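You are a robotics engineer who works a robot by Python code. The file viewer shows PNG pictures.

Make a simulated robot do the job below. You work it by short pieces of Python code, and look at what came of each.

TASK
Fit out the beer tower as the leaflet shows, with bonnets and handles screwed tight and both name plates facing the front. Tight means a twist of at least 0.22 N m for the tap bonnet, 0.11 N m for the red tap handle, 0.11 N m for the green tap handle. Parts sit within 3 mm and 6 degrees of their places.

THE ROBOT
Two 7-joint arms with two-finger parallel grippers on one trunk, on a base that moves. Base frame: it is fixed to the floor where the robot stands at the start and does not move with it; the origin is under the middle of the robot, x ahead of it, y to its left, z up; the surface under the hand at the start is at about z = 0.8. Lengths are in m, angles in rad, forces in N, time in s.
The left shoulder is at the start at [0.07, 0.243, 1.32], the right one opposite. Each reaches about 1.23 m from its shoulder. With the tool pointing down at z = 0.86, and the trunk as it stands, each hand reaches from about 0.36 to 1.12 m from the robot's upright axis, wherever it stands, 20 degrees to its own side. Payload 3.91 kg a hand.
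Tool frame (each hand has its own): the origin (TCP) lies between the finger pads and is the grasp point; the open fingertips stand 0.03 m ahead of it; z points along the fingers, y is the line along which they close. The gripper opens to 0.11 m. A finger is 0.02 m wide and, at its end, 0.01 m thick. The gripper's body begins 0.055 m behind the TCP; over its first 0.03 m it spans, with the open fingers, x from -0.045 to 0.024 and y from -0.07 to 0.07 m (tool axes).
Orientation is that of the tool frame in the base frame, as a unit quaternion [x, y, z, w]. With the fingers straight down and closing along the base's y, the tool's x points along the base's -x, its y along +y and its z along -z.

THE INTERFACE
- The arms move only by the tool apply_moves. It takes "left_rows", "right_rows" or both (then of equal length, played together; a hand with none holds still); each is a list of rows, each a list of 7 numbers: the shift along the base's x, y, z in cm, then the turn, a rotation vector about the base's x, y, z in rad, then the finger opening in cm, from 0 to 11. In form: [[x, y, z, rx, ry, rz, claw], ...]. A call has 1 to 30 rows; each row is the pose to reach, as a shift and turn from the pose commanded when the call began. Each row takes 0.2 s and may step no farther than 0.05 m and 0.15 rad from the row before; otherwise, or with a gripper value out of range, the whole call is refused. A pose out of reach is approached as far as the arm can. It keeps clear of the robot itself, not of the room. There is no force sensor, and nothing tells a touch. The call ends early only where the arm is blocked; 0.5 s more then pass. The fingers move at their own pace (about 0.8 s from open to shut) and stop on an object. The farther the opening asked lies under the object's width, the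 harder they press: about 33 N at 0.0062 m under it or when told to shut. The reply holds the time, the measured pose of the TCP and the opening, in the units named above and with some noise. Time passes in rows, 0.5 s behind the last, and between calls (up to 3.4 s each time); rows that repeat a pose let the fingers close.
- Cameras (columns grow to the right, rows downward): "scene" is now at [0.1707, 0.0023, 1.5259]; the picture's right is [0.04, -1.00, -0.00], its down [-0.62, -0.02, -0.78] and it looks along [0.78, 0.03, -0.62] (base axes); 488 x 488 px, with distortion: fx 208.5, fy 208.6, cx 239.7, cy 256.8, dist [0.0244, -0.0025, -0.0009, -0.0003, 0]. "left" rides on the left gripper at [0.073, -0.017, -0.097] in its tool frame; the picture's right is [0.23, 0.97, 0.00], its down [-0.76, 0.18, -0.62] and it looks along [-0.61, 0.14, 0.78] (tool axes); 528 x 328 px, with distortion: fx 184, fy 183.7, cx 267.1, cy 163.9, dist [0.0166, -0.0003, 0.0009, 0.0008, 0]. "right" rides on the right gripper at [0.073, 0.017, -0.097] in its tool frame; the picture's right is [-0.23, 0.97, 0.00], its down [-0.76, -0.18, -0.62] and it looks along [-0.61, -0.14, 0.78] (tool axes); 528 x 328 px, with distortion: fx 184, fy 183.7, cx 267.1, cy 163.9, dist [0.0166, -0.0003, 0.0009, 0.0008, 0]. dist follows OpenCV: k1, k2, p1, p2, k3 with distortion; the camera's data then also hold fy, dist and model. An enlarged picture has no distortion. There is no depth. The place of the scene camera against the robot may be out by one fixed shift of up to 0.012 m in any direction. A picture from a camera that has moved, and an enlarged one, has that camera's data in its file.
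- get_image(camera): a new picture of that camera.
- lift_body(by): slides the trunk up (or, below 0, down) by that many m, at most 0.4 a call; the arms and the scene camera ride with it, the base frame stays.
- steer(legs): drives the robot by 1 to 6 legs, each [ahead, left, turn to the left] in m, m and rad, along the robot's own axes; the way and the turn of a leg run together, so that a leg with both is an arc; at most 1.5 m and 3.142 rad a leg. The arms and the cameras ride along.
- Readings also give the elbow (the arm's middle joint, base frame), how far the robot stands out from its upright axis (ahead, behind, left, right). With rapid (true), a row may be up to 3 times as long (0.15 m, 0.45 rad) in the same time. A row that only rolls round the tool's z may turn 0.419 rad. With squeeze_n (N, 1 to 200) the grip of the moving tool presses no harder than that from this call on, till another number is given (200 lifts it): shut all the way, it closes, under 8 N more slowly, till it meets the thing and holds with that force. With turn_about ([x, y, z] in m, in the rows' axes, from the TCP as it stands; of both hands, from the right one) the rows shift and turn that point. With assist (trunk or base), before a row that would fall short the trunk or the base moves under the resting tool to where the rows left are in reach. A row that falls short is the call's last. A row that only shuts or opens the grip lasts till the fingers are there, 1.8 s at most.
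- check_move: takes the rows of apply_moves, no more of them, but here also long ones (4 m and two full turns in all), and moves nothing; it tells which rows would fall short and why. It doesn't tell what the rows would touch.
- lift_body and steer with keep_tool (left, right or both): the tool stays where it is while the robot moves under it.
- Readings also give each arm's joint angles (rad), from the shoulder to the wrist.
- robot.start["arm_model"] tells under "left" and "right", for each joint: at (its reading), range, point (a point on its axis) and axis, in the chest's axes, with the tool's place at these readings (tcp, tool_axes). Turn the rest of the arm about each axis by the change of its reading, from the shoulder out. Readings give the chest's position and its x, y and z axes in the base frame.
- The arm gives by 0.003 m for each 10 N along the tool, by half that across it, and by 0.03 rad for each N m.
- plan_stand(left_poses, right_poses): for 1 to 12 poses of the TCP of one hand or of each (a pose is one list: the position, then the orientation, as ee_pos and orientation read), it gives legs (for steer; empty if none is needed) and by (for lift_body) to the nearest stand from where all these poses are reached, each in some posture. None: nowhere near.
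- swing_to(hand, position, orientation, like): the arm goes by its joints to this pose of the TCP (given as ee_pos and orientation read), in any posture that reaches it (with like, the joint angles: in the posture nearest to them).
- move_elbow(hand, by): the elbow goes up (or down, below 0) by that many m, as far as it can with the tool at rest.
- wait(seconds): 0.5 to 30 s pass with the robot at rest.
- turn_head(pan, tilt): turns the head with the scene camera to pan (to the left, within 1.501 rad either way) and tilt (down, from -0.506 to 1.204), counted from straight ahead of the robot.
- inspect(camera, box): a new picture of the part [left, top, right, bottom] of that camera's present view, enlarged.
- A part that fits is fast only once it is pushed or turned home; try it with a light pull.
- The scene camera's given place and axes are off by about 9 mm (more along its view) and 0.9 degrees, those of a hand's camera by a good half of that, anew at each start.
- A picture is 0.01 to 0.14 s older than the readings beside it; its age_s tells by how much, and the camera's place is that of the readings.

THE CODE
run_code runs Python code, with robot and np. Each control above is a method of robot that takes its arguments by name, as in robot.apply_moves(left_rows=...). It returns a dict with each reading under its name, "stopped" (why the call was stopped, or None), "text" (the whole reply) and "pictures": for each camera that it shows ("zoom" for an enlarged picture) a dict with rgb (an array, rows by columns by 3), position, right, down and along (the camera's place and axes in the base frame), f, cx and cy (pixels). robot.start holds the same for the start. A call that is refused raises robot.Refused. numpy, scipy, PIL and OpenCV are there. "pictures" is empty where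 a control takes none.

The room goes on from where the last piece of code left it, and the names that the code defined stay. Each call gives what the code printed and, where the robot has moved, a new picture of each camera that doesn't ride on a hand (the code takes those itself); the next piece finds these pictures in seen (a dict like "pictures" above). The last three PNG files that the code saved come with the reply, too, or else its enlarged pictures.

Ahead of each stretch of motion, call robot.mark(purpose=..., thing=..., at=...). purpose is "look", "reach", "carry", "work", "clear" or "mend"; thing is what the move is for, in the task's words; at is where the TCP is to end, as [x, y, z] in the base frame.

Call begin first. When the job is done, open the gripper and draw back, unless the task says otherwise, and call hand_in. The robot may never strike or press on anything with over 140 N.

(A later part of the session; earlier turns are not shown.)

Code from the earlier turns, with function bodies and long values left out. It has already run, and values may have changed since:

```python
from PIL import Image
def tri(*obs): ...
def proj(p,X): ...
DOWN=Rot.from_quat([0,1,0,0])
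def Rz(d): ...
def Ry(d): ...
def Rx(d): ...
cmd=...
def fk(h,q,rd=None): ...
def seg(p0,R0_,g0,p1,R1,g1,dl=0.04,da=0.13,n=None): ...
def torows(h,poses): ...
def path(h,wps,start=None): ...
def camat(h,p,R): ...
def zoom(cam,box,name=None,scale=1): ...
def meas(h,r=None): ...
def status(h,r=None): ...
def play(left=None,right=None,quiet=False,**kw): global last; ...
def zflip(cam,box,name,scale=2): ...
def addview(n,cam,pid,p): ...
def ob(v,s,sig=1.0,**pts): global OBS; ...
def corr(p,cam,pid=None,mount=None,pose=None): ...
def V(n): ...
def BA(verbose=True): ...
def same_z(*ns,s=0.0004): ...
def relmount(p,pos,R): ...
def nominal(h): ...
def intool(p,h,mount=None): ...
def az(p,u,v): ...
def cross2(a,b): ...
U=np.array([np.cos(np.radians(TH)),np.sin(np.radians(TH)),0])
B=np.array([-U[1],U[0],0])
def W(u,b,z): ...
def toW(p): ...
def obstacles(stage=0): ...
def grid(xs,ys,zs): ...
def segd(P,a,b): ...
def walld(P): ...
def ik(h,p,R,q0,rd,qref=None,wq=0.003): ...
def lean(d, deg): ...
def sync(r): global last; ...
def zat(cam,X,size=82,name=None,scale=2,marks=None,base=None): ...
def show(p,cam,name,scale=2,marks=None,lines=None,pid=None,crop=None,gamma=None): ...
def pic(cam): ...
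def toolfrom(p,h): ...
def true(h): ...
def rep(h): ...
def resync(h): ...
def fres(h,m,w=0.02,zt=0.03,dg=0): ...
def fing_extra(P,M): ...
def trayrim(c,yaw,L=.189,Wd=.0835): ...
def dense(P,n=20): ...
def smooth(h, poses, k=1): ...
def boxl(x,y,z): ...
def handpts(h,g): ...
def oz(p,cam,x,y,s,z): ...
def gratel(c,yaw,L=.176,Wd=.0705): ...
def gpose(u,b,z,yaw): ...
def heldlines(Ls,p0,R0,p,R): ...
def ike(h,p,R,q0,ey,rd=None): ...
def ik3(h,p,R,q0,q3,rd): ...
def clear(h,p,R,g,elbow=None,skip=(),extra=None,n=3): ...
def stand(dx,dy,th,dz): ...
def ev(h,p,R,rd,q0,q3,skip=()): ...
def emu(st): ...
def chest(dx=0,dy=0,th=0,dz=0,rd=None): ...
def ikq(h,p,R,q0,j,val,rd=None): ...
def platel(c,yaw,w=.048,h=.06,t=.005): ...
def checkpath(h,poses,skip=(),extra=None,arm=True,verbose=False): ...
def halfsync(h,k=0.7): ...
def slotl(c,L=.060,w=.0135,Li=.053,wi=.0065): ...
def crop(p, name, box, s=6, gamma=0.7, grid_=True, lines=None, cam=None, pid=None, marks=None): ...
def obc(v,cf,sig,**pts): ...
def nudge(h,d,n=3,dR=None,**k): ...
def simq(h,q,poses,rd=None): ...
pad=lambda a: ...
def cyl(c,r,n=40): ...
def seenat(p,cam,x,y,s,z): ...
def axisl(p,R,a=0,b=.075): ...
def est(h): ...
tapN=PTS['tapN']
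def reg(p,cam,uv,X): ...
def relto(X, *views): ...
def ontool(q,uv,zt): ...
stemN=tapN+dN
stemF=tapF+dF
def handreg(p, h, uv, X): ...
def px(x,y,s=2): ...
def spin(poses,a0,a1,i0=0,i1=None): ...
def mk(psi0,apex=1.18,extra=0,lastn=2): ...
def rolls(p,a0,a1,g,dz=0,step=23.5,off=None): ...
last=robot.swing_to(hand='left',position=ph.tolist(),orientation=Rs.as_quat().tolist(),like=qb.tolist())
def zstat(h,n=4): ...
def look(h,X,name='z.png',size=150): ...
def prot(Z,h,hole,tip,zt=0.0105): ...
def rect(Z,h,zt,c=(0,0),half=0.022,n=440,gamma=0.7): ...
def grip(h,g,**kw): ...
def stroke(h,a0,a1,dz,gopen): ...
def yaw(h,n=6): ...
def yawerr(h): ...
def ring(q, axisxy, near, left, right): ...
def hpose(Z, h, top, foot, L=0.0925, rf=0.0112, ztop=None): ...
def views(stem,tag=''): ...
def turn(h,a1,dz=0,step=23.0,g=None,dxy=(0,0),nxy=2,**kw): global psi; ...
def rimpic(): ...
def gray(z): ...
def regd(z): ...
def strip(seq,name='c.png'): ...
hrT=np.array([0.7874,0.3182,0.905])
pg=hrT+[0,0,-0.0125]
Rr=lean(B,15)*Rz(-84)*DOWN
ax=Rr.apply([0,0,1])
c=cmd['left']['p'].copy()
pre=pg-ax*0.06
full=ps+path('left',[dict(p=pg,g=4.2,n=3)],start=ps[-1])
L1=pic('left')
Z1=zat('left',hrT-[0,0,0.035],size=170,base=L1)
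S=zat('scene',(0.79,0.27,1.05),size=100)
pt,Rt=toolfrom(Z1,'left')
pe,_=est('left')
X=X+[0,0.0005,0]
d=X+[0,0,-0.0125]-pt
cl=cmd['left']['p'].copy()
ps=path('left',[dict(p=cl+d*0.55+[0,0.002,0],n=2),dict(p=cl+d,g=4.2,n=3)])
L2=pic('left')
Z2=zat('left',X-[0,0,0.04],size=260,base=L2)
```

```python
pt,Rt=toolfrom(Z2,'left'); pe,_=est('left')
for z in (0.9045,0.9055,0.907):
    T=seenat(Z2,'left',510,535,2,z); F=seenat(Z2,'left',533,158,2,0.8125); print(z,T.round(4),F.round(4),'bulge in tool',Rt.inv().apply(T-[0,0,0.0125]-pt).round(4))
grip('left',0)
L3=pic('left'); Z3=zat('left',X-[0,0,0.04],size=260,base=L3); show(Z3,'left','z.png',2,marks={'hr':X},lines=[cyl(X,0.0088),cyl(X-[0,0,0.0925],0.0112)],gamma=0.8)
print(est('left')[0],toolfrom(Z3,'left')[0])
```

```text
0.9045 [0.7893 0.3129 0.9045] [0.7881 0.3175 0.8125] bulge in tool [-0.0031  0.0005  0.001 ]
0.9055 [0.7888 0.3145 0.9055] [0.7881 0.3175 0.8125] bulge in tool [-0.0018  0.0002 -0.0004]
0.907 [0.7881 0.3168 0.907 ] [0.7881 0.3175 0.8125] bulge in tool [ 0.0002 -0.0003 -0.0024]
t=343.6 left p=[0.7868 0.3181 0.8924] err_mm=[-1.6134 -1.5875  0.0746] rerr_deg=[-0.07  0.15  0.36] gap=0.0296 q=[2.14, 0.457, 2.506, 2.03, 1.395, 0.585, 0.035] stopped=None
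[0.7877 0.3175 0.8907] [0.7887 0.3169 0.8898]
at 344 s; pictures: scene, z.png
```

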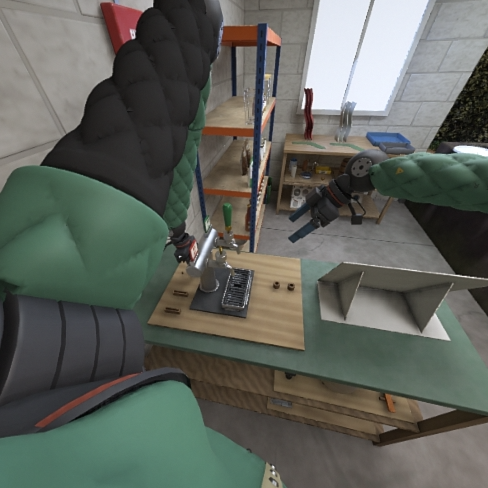

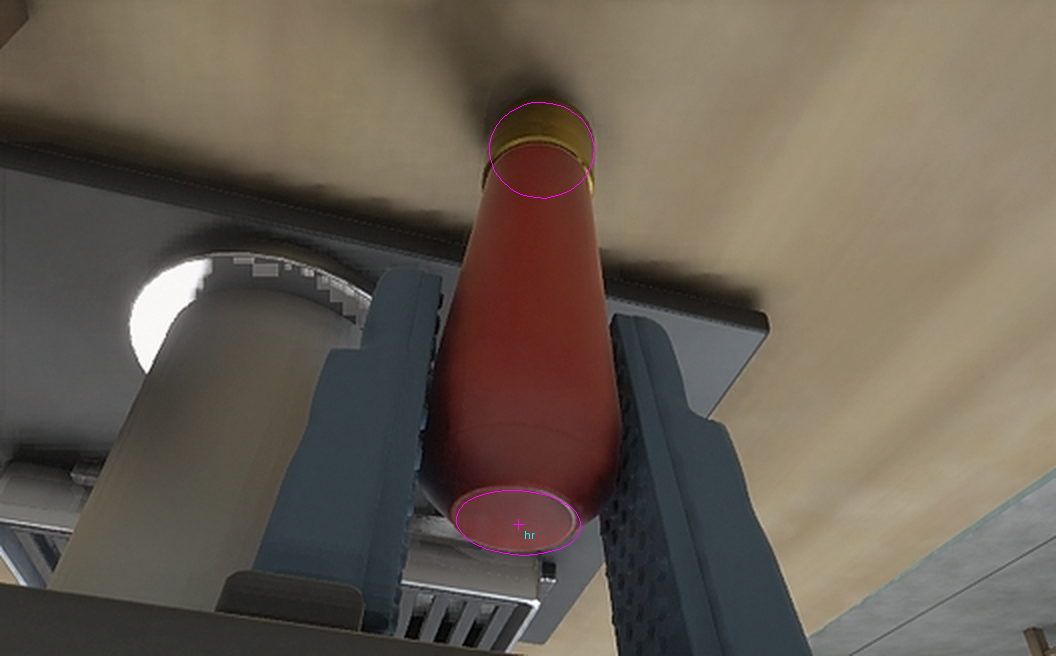

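```python
pt,Rt=toolfrom(Z3,'left'); pe,_=est('left')
F=seenat(Z3,'left',541,149,2,0.8125+(pt[2]-pe[2])); Fr=Rt.inv().apply(F-pt); print('foot in tool',Fr, F-pt)
up_=Rr.inv().apply([0,0,1]); held=[(np.array([Fr+up_*0.011*k for k in range(1,7)]),0.0115,'held')]
cl=cmd['left']['p'].copy()
ps=path('left',[dict(p=cl+[0,0,0.018],n=2)])
ps+=path('left',[dict(p=(0.786,0.345,0.96),dl=0.03),dict(p=(0.788,0.36,1.08),dl=0.04),dict(p=(0.793,0.335,1.19),dl=0.04),dict(p=(0.797,0.295,1.225),dl=0.03)],start=ps[-1])
ps=ps[:2]+smooth('left',ps)[2:]
checkpath('left',ps,skip=('hr',),extra=held)
r=robot.check_move(left_rows=torows('left',ps)); print(r['text'][:200])
if 'every row' in r['text']:
    robot.mark(purpose='carry',thing='red tap handle',at=[float(tapN[0]),float(tapN[1]),1.168])
    play(left=ps)
    b0=np.array(last['robot x, y, heading']); p0={h:np.array(last[h+'_ee_pos']) for h in ('left','right')}
    mv=Rz(-np.degrees(b0[2])).apply(-0.11*np.array(U)); print(mv)
    last=robot.steer(legs=[[float(mv[0]),float(mv[1]),0]]); print(last['text'])
    L4=pic('left'); show(L4,'left','l.png',2,marks={'N':stemN,'F':stemF})
    R4=pic('right'); Zr=zat('right',(stemF+stemN)/2+[0,0,0.02],size=150,base=R4); show(Zr,'right','z2.png',2,marks={'F':stemF,'N':stemN},gamma=0.8)
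```

```text
foot in tool [0.021  0.0007 0.0753] [ 0.0002  0.0009 -0.0782]
rows 13 clear [(19, 'box', 'bar', 1), (26, 'box', 'col', 0), (30, 'flange', 'bar', 1), (52, 'body', 'bar', 3), (56, 'held', 'plateF', 12), (56, 'tip', 'bar', 5)] q_end [ 2.47 -0.03  2.11  2.13  0.99  1.05  0.48] elbow [0.59 0.01 1.73] elbow-wall 0.39
every row is in reach
t=346.7 left p=[0.7954 0.2955 1.227 ] err_mm=[-1.6  0.5  2. ] rerr_deg=[0.02 0.07 0.37] gap=0.0296 q=[2.491, -0.01, 2.117, 2.135, 0.977, 1.038, 0.487] stopped=None
[-0.0937 -0.0577  0.    ]
t: 348.5
left_ee_pos: [0.6764, 0.2839, 1.229]
left_orientation: [0.662, 0.738, -0.086, 0.099]
left_finger_gap: 0.0296
left_joint angles: [2.491, -0.01, 2.119, 2.135, 0.979, 1.038, 0.487]
left_elbow: [0.4568, 0.0093, 1.7402]
right_ee_pos: [0.6486, -0.0708, 1.1785]
right_orientation: [0.702, -0.634, -0.24, -0.219]
right_finger_gap: 0.0902
right_joint angles: [1.724, 0.204, -1.723, 1.728, -0.984, 0.916, 2.337]
right_elbow: [0.376, -0.5981, 1.3969]
trunk travel left (down, up): [-0.766, 0.174]
robot x, y, heading: [-0.0269, -0.0516, -0.449]
stands out: [0.741, 0.27, 0.707, 0.386]
chest position: [-0.0212, -0.0547, 1.3188]
chest axes: [[0.902, -0.4318, -0.0055], [0.4318, 0.902, 0.0005], [0.0047, -0.0028, 1.0]]
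head pan, tilt: [0.721, 0.75]
at 348 s; pictures: scene, l.png, z2.png
```

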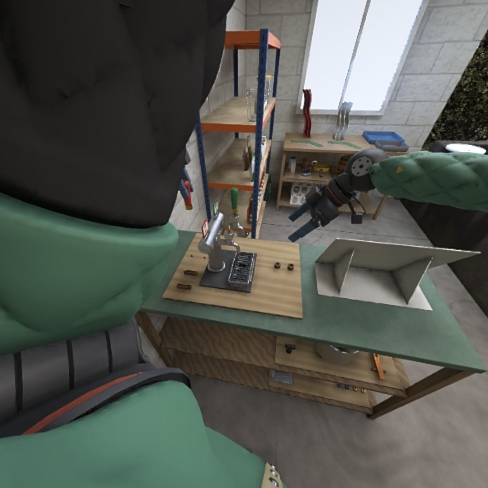

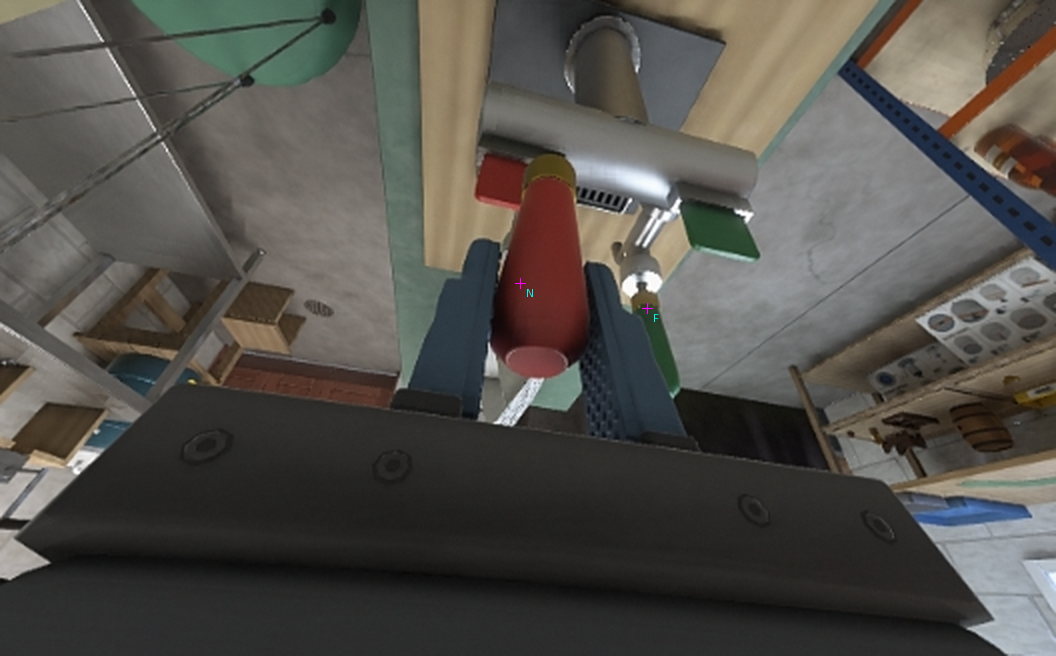

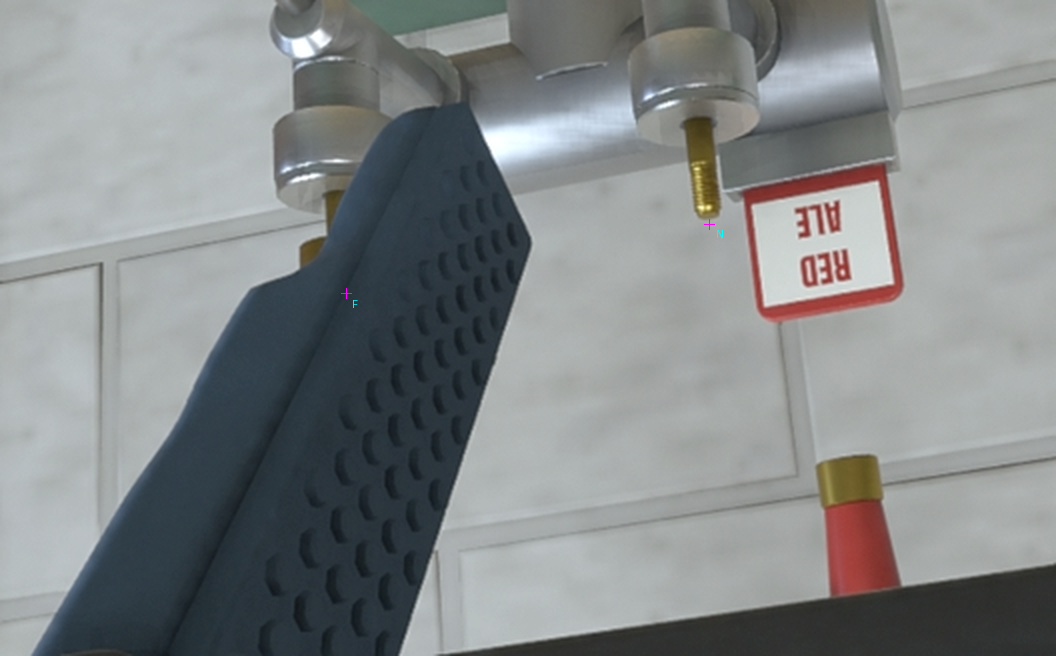

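```python
r=robot.get_image(camera='left'); print(r['text'][:700])
if 'left_ee_pos' in r: last=r
resync('left'); resync('right'); print(cmd['left']['p'],(cmd['left']['R']*Rr.inv()).as_rotvec()*57.3)
L4=r['pictures']['left']; Z4=zat('left',cmd['left']['p']-[0,0,0.04],size=260,base=L4)
ims=[rect(Z,'left',0.0753,c=(0.021,0),half=0.02,n=400) for Z in (Z3,Z4)]; Image.fromarray(np.hstack(ims)).save('c.png')
hov=stemN+[0,0,0.012]-Rr.apply(Fr); print(hov)
ps=smooth('left',path('left',[dict(p=(0.69,0.225,1.224),R=Rr,dl=0.03),dict(p=hov+[0,0.01,0.028],dl=0.03),dict(p=hov,dl=0.012)]))
checkpath('left',ps,skip=('hr','leverN'),extra=held)
print(robot.check_move(left_rows=torows('left',ps))['text'][:200])
```

```text
taken
[0.6766 0.2821 1.2295] [ 0.0205 -0.1662  0.1823]
[0.6976 0.1565 1.1857]
rows 7 clear [(29, 'held', 'bonN', 6), (38, 'held', 'plateN', 1), (46, 'held', 'tapN', 6), (79, 'held', 'slotN', 1), (86, 'tip', 'plateN', 1)] q_end [ 2.43 -0.16  2.3   2.17  1.13  0.99  0.6 ] elbow [ 0.45 -0.08  1.71] elbow-wall 0.568
every row is in reach
at 348 s; pictures: scene, c.png
```

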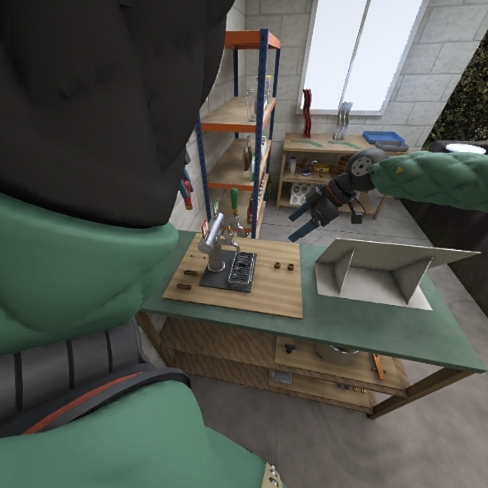

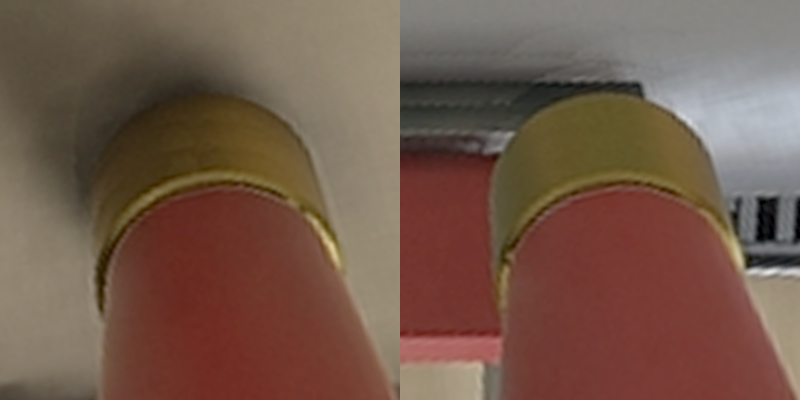

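```python
robot.mark(purpose='carry',thing='red tap handle',at=(hov-[0,0,0.02]).tolist())
play(left=ps)
L5,ZL5,ZR5=views(stemN)
S5=zat('scene',stemN+[0,0,0.003],size=40); show(S5,'scene','s.png',2,gamma=0.8)
```

```text
t=350.4 left p=[0.7012 0.1581 1.1827] err_mm=[ 3.5835  1.5519 -3.0222] rerr_deg=[-0.07  0.29  0.18] gap=0.0296 q=[2.436, -0.15, 2.306, 2.176, 1.143, 0.979, 0.578] stopped=None
est [0.7008 0.1577 1.1823] reading [0.7012 0.1581 1.1827] cmd [0.6976 0.1565 1.1857] dz mm -3.4
at 350 s; pictures: scene, z.png, z2.png, s.png
```

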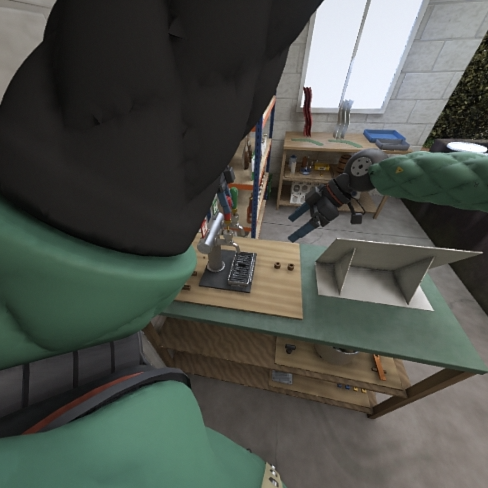

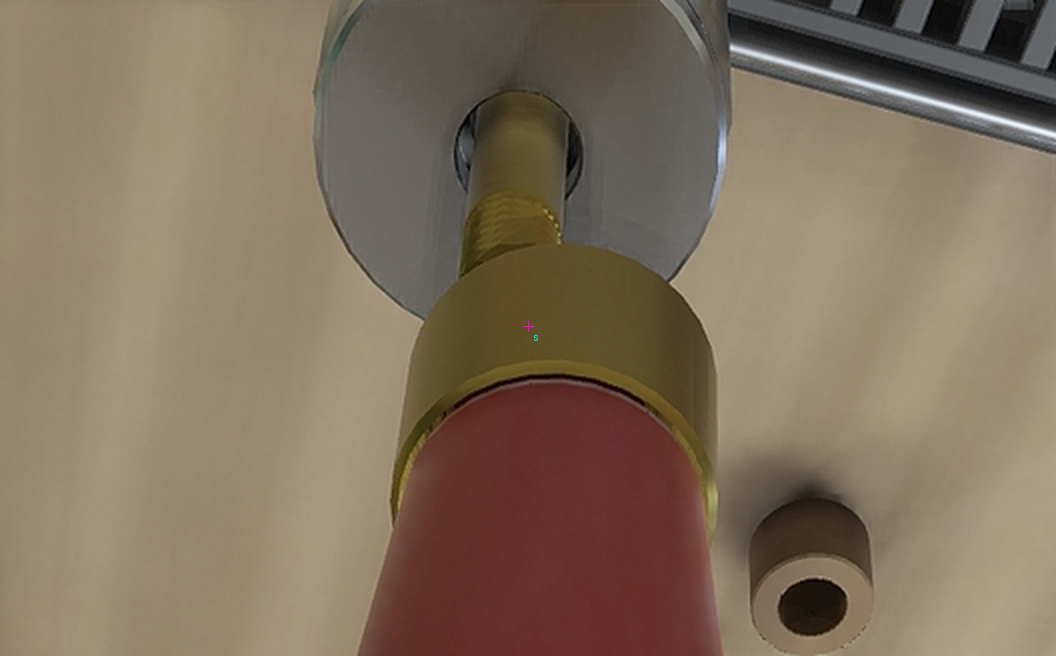

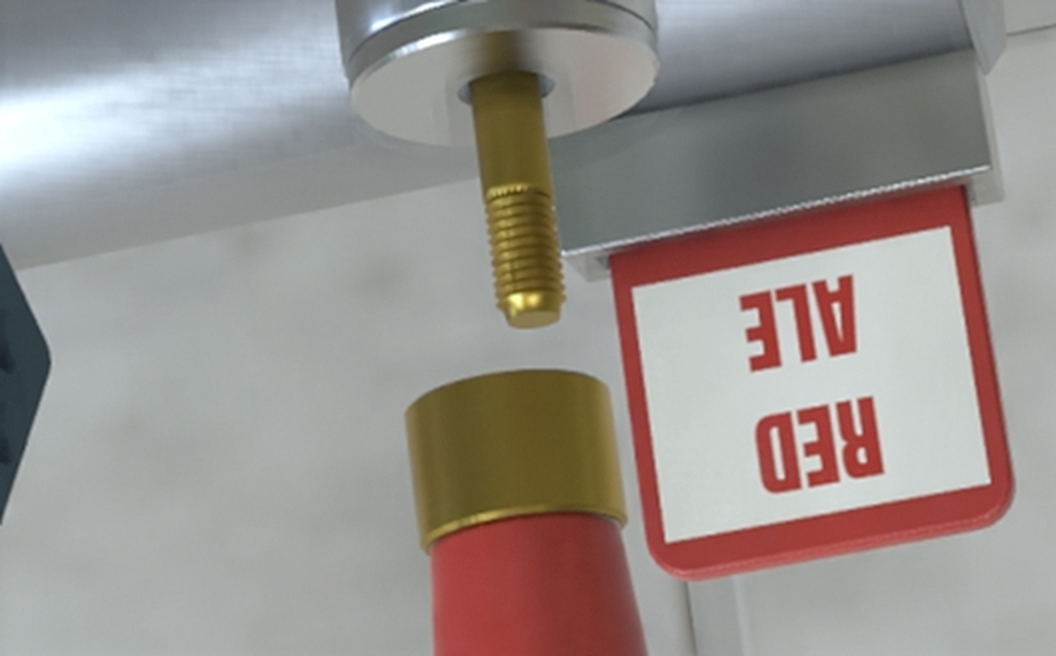

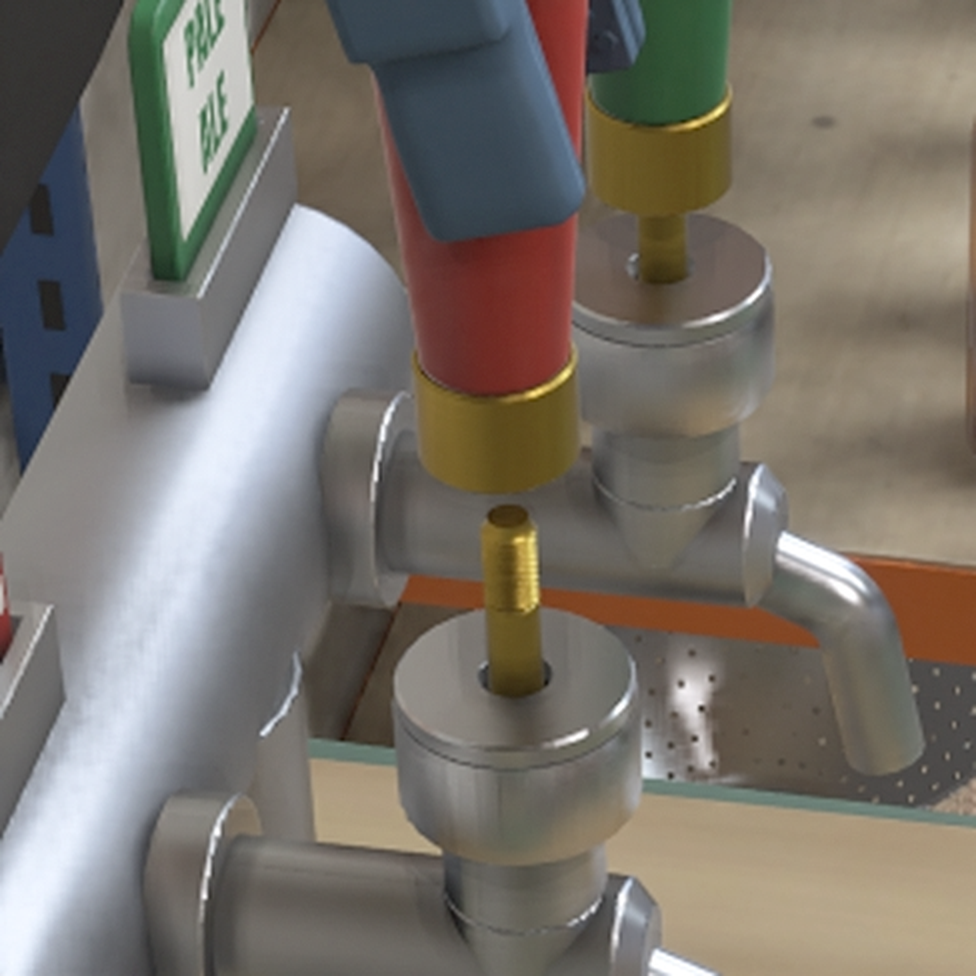

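```python
e=relto(stemN,(S5,'scene',px(508,517),px(499.5,446)),(ZR5,'right',px(534,317),px(507.5,401)))
d=-e+[0,0,0.002]; print(d)
cl=cmd['left']['p'].copy()
play(left=path('left',[dict(p=cl+d*[0.9,0.9,0.4],n=2),dict(p=cl+d,n=1)]))
L6,ZL6,ZR6n=views(stemN)
S6=zat('scene',stemN+[0,0,0.0],size=40); show(S6,'scene','s.png',2,gamma=0.8)
```

```text
held-target mm [4.44 2.31 8.5 ] ub [4.66 1.82 8.5 ] [0.0001, 0.0001]
[-0.0044 -0.0023 -0.0065]
t=351.4 left p=[0.6958 0.155  1.1779] err_mm=[ 2.6207  0.7669 -1.3185] rerr_deg=[-0.07  0.29  0.18] gap=0.0296 q=[2.433, -0.152, 2.314, 2.187, 1.155, 0.97, 0.567] stopped=None
est [0.6962 0.1547 1.177 ] reading [0.6958 0.155  1.1779] cmd [0.6932 0.1542 1.1792] dz mm -2.2
at 351 s; pictures: scene, z.png, z2.png, s.png
```

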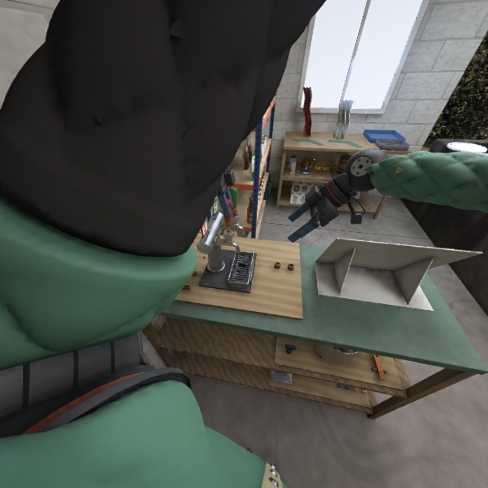

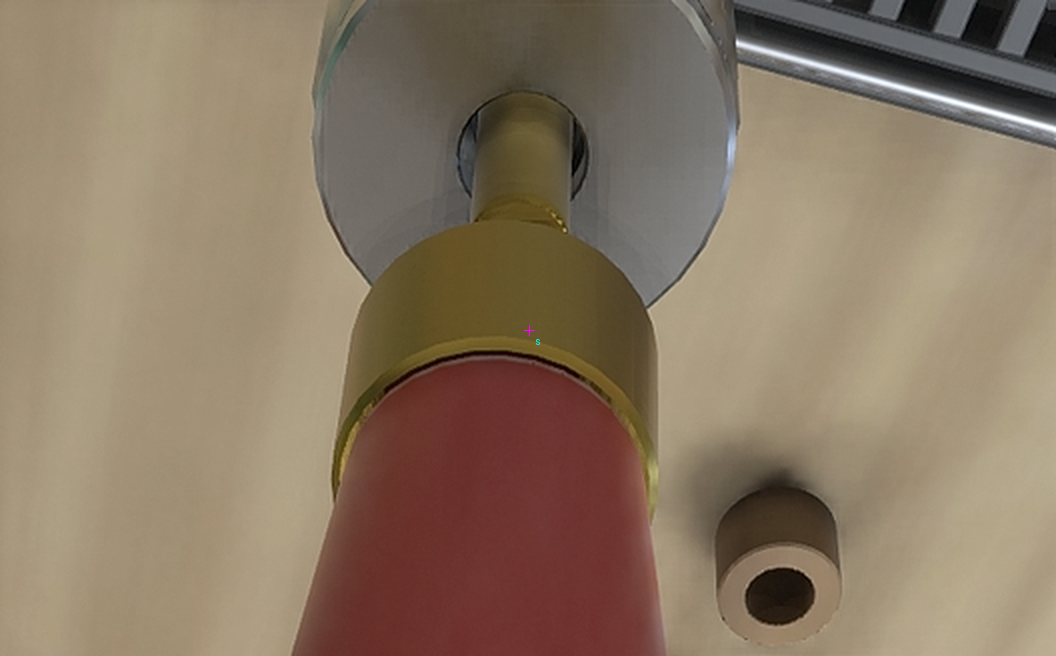

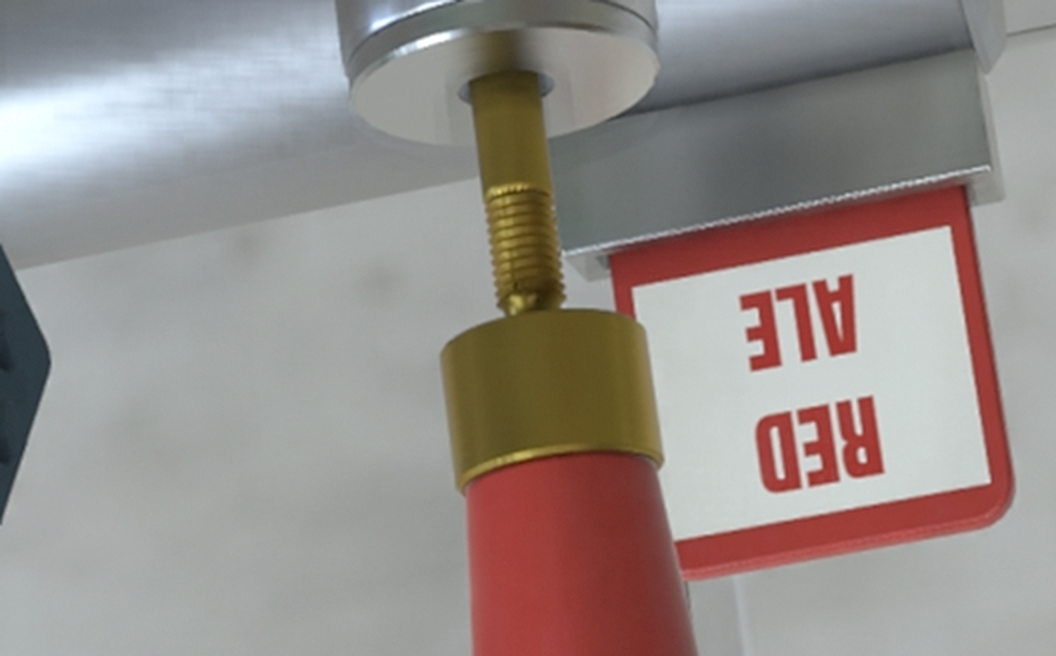

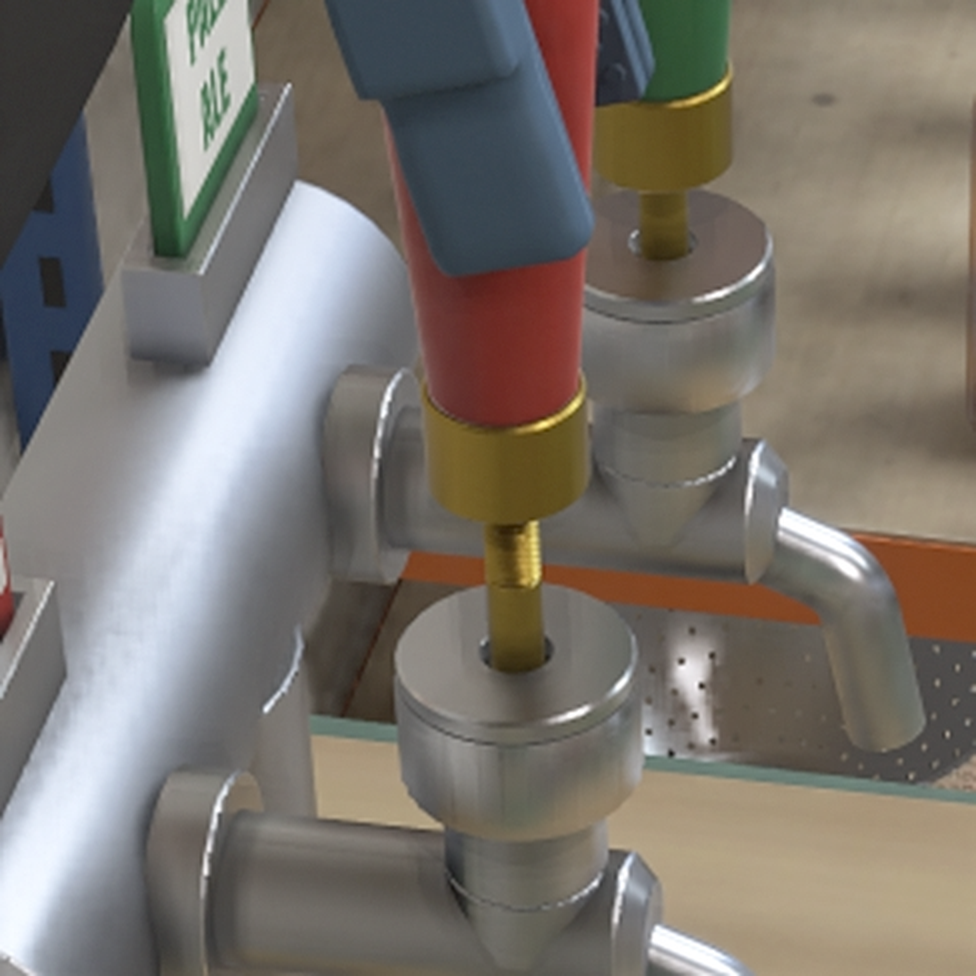

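```python
e=relto(stemN,(S6,'scene',px(510,493),px(509,476)),(ZR6n,'right',px(534,317),px(544.5,342)))
cl=cmd['left']['p'].copy(); dxy=-e*[1,1,0]*0.9
play(left=path('left',[dict(p=cl+dxy+[0,0,-0.001],n=1),dict(p=cl+dxy+[0,0,-e[2]-0.0095],n=5)]))
L7,ZL7,ZR7n=views(stemN)
S7=zat('scene',stemN+[0,0,0.02],size=70); show(S7,'scene','s.png',2,gamma=0.8,lines=[np.array([tapN,tapN+[0,0,0.121]])])
```

```text
held-target mm [-0.78 -0.27  3.28] ub [-0.8  -0.19  3.28] [0.0001, 0.0001]
t=353.0 left p=[0.6964 0.1559 1.167 ] err_mm=[2.5201 1.4203 0.5635] rerr_deg=[-0.07  0.29  0.18] gap=0.0296 q=[2.417, -0.14, 2.32, 2.183, 1.171, 0.96, 0.552] stopped=None
est [0.6971 0.1556 1.1664] reading [0.6964 0.1559 1.167 ] cmd [0.6939 0.1545 1.1664] dz mm -0.1
at 353 s; pictures: scene, z.png, z2.png, s.png
```

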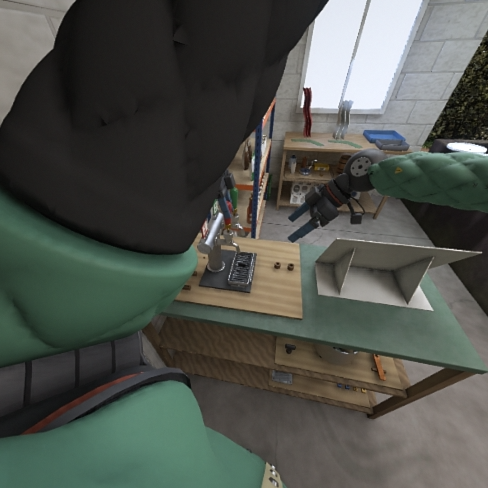

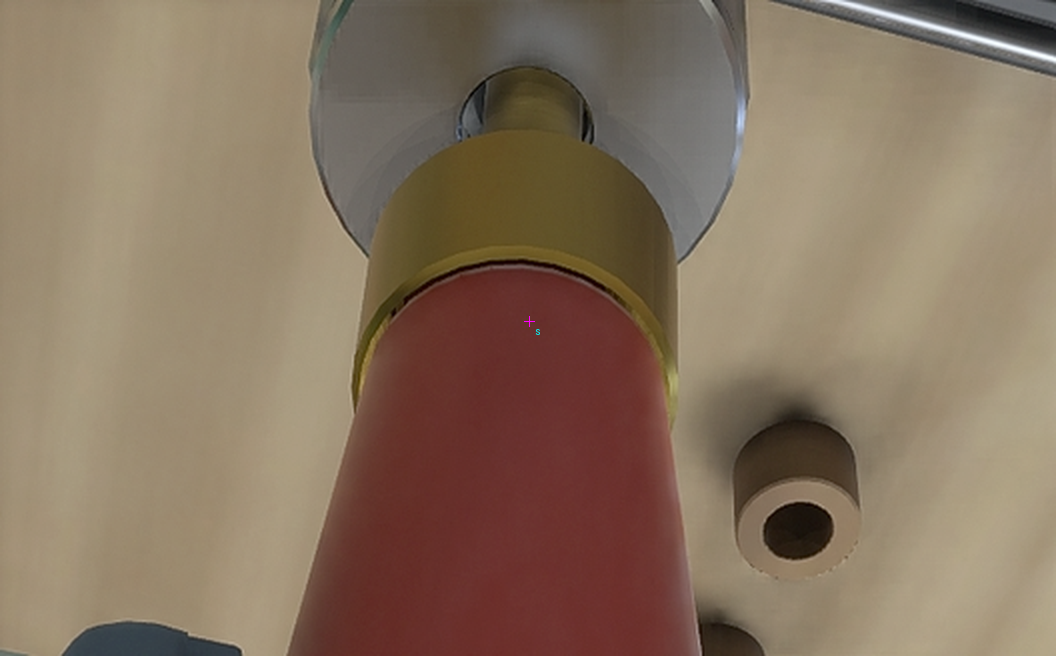

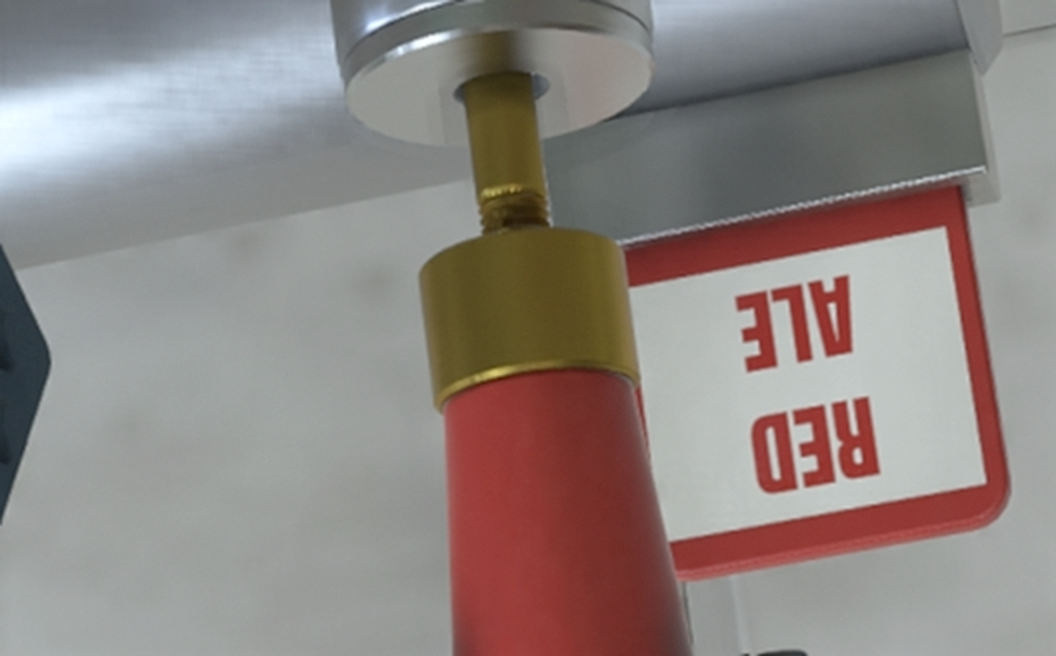

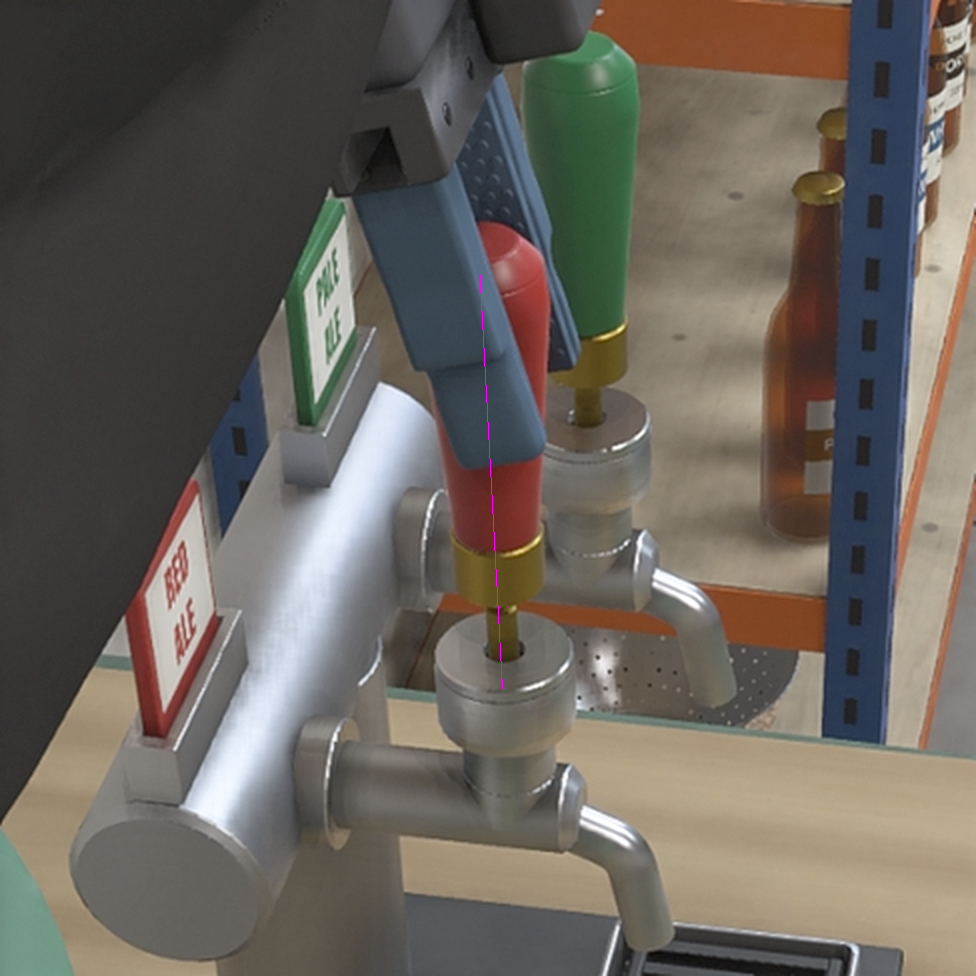

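```python
cl=cmd['left']['p'].copy(); Rn=Rz(-84)*DOWN
robot.mark(purpose='work',thing='red tap handle',at=[float(tapN[0]),float(tapN[1]),1.166])
play(left=path('left',[dict(p=cl+[0.0003,0.0012,0],R=Rn,n=5)]),squeeze_n=8); psi=-84
L8,ZL8,ZR8n=views(stemN)
Z8=zat('left',stemN+[0,0,0.035],size=220,base=L8); show(Z8,'left','z.png',2,marks={'top':stemN+[0,0,0.0855]},lines=[cyl(stemN+[0,0,0.0855],0.0088),cyl(tapN+[0,0,0.0134],0.017)],gamma=0.8)
S8=zat('scene',stemN+[0,0,0.02],size=70); show(S8,'scene','s.png',2,gamma=0.8,lines=[np.array([tapN,tapN+[0,0,0.127]])])
```

```text
t=354.4 left p=[0.698  0.1557 1.1664] err_mm=[ 3.8201  0.0203 -0.0365] rerr_deg=[0.23 0.26 0.  ] gap=0.03 q=[2.337, -0.295, 2.278, 2.18, 1.087, 0.88, 0.682] stopped=None
est [0.6985 0.1556 1.1647] reading [0.698  0.1557 1.1664] cmd [0.6942 0.1557 1.1664] dz mm -1.7
at 354 s; pictures: scene, z2.png, z.png, s.png
```

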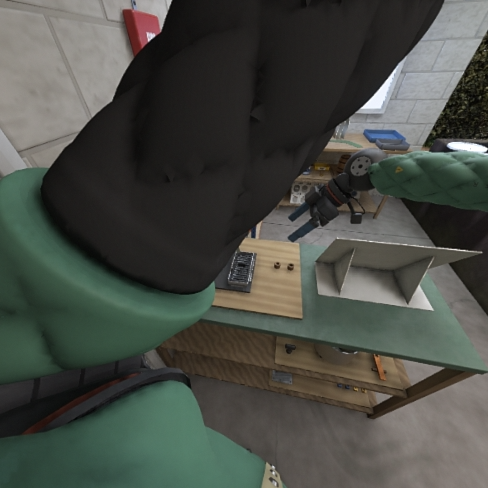

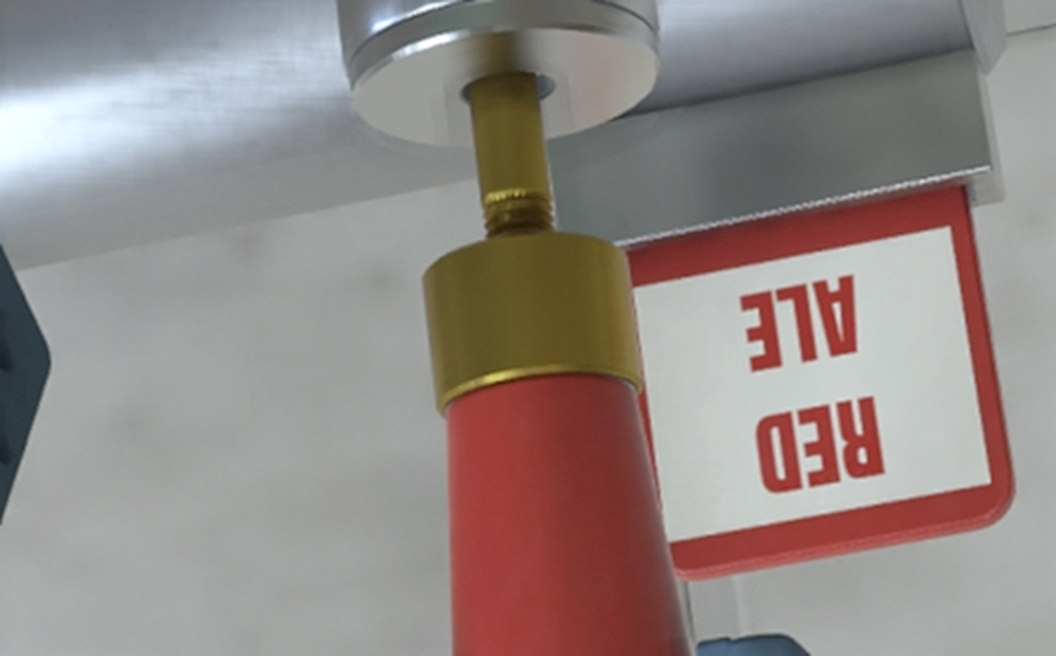

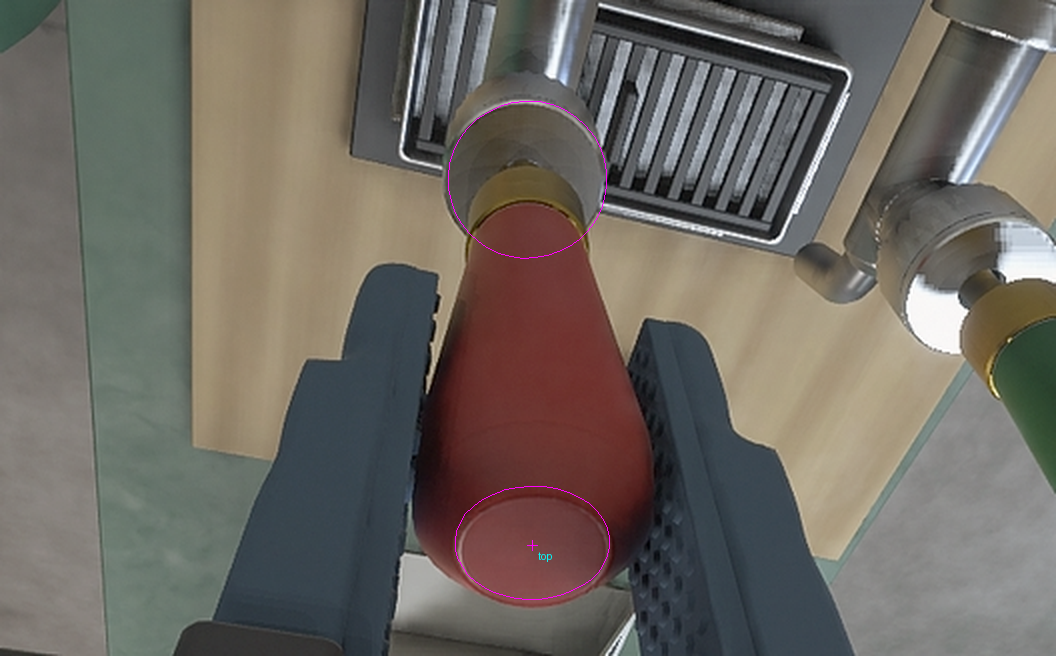

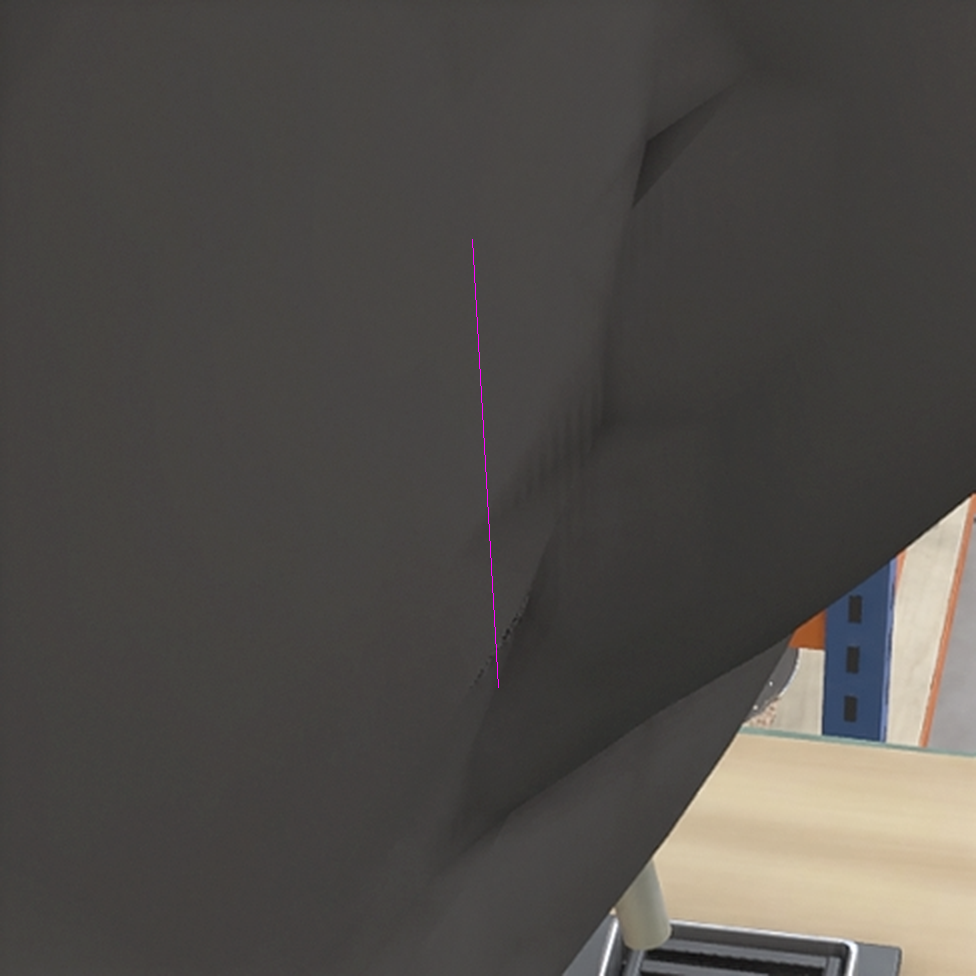

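```python
cl=cmd['left']['p'].copy()
print(min(clear('left',np.array([tapN[0],tapN[1],1.157]),Rz(a)*DOWN,4.6,None,skip=('leverN','hr'),n=1)[0] for a in range(0,360,15)))
r=robot.check_move(left_rows=[[0,0,0,0,0,float(np.radians(-x)),0] for x in np.linspace(0,221,11)[1:]]); print(r['text'][:200])
robot.mark(purpose='work',thing='red tap handle',at=[float(tapN[0]),float(tapN[1]),1.16])
play(left=path('left',[dict(p=cl+[-0.0003,0.0008,-0.002],n=2)]),squeeze_n=200)
turn('left',-305,dz=-0.0004)
L9,ZL9,ZR9n=views(stemN)
tm=gray(ZR5)[8:60,178:325]
SEQ=[ZR5,ZR7n,ZR8n,ZR9n]; strip(SEQ)
print(last["left joints allow a turn about the tool's z of"])
r=robot.check_move(left_rows=[[0,0,0,0,0,float(np.radians(x)),4.3] for x in np.linspace(0,340,16)[1:]]); print(r['text'][:200])
```

```text
(48, 'tip', 'plateN')
every row is in reach
t=355.1 left p=[0.6984 0.1569 1.1657] err_mm=[4.5201 0.4203 1.2635] rerr_deg=[0.14 0.33 0.  ] gap=0.0295 q=[2.334, -0.291, 2.276, 2.178, 1.087, 0.88, 0.681] stopped=None
t=357.5 left p=[0.6994 0.1574 1.1656] err_mm=[5.5201 0.9203 1.5635] rerr_deg=[-0.25 -0.26  0.28] gap=0.0295 q=[2.592, 0.0, 2.555, 2.18, 0.595, 0.559, -2.763] stopped=None
est [0.7    0.1567 1.1637] reading [0.6994 0.1574 1.1656] cmd [0.6939 0.1565 1.164 ] dz mm -0.3
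[0.175, -2.094]
every row is in reach
at 357 s; pictures: scene, z.png, z2.png, c.png
```

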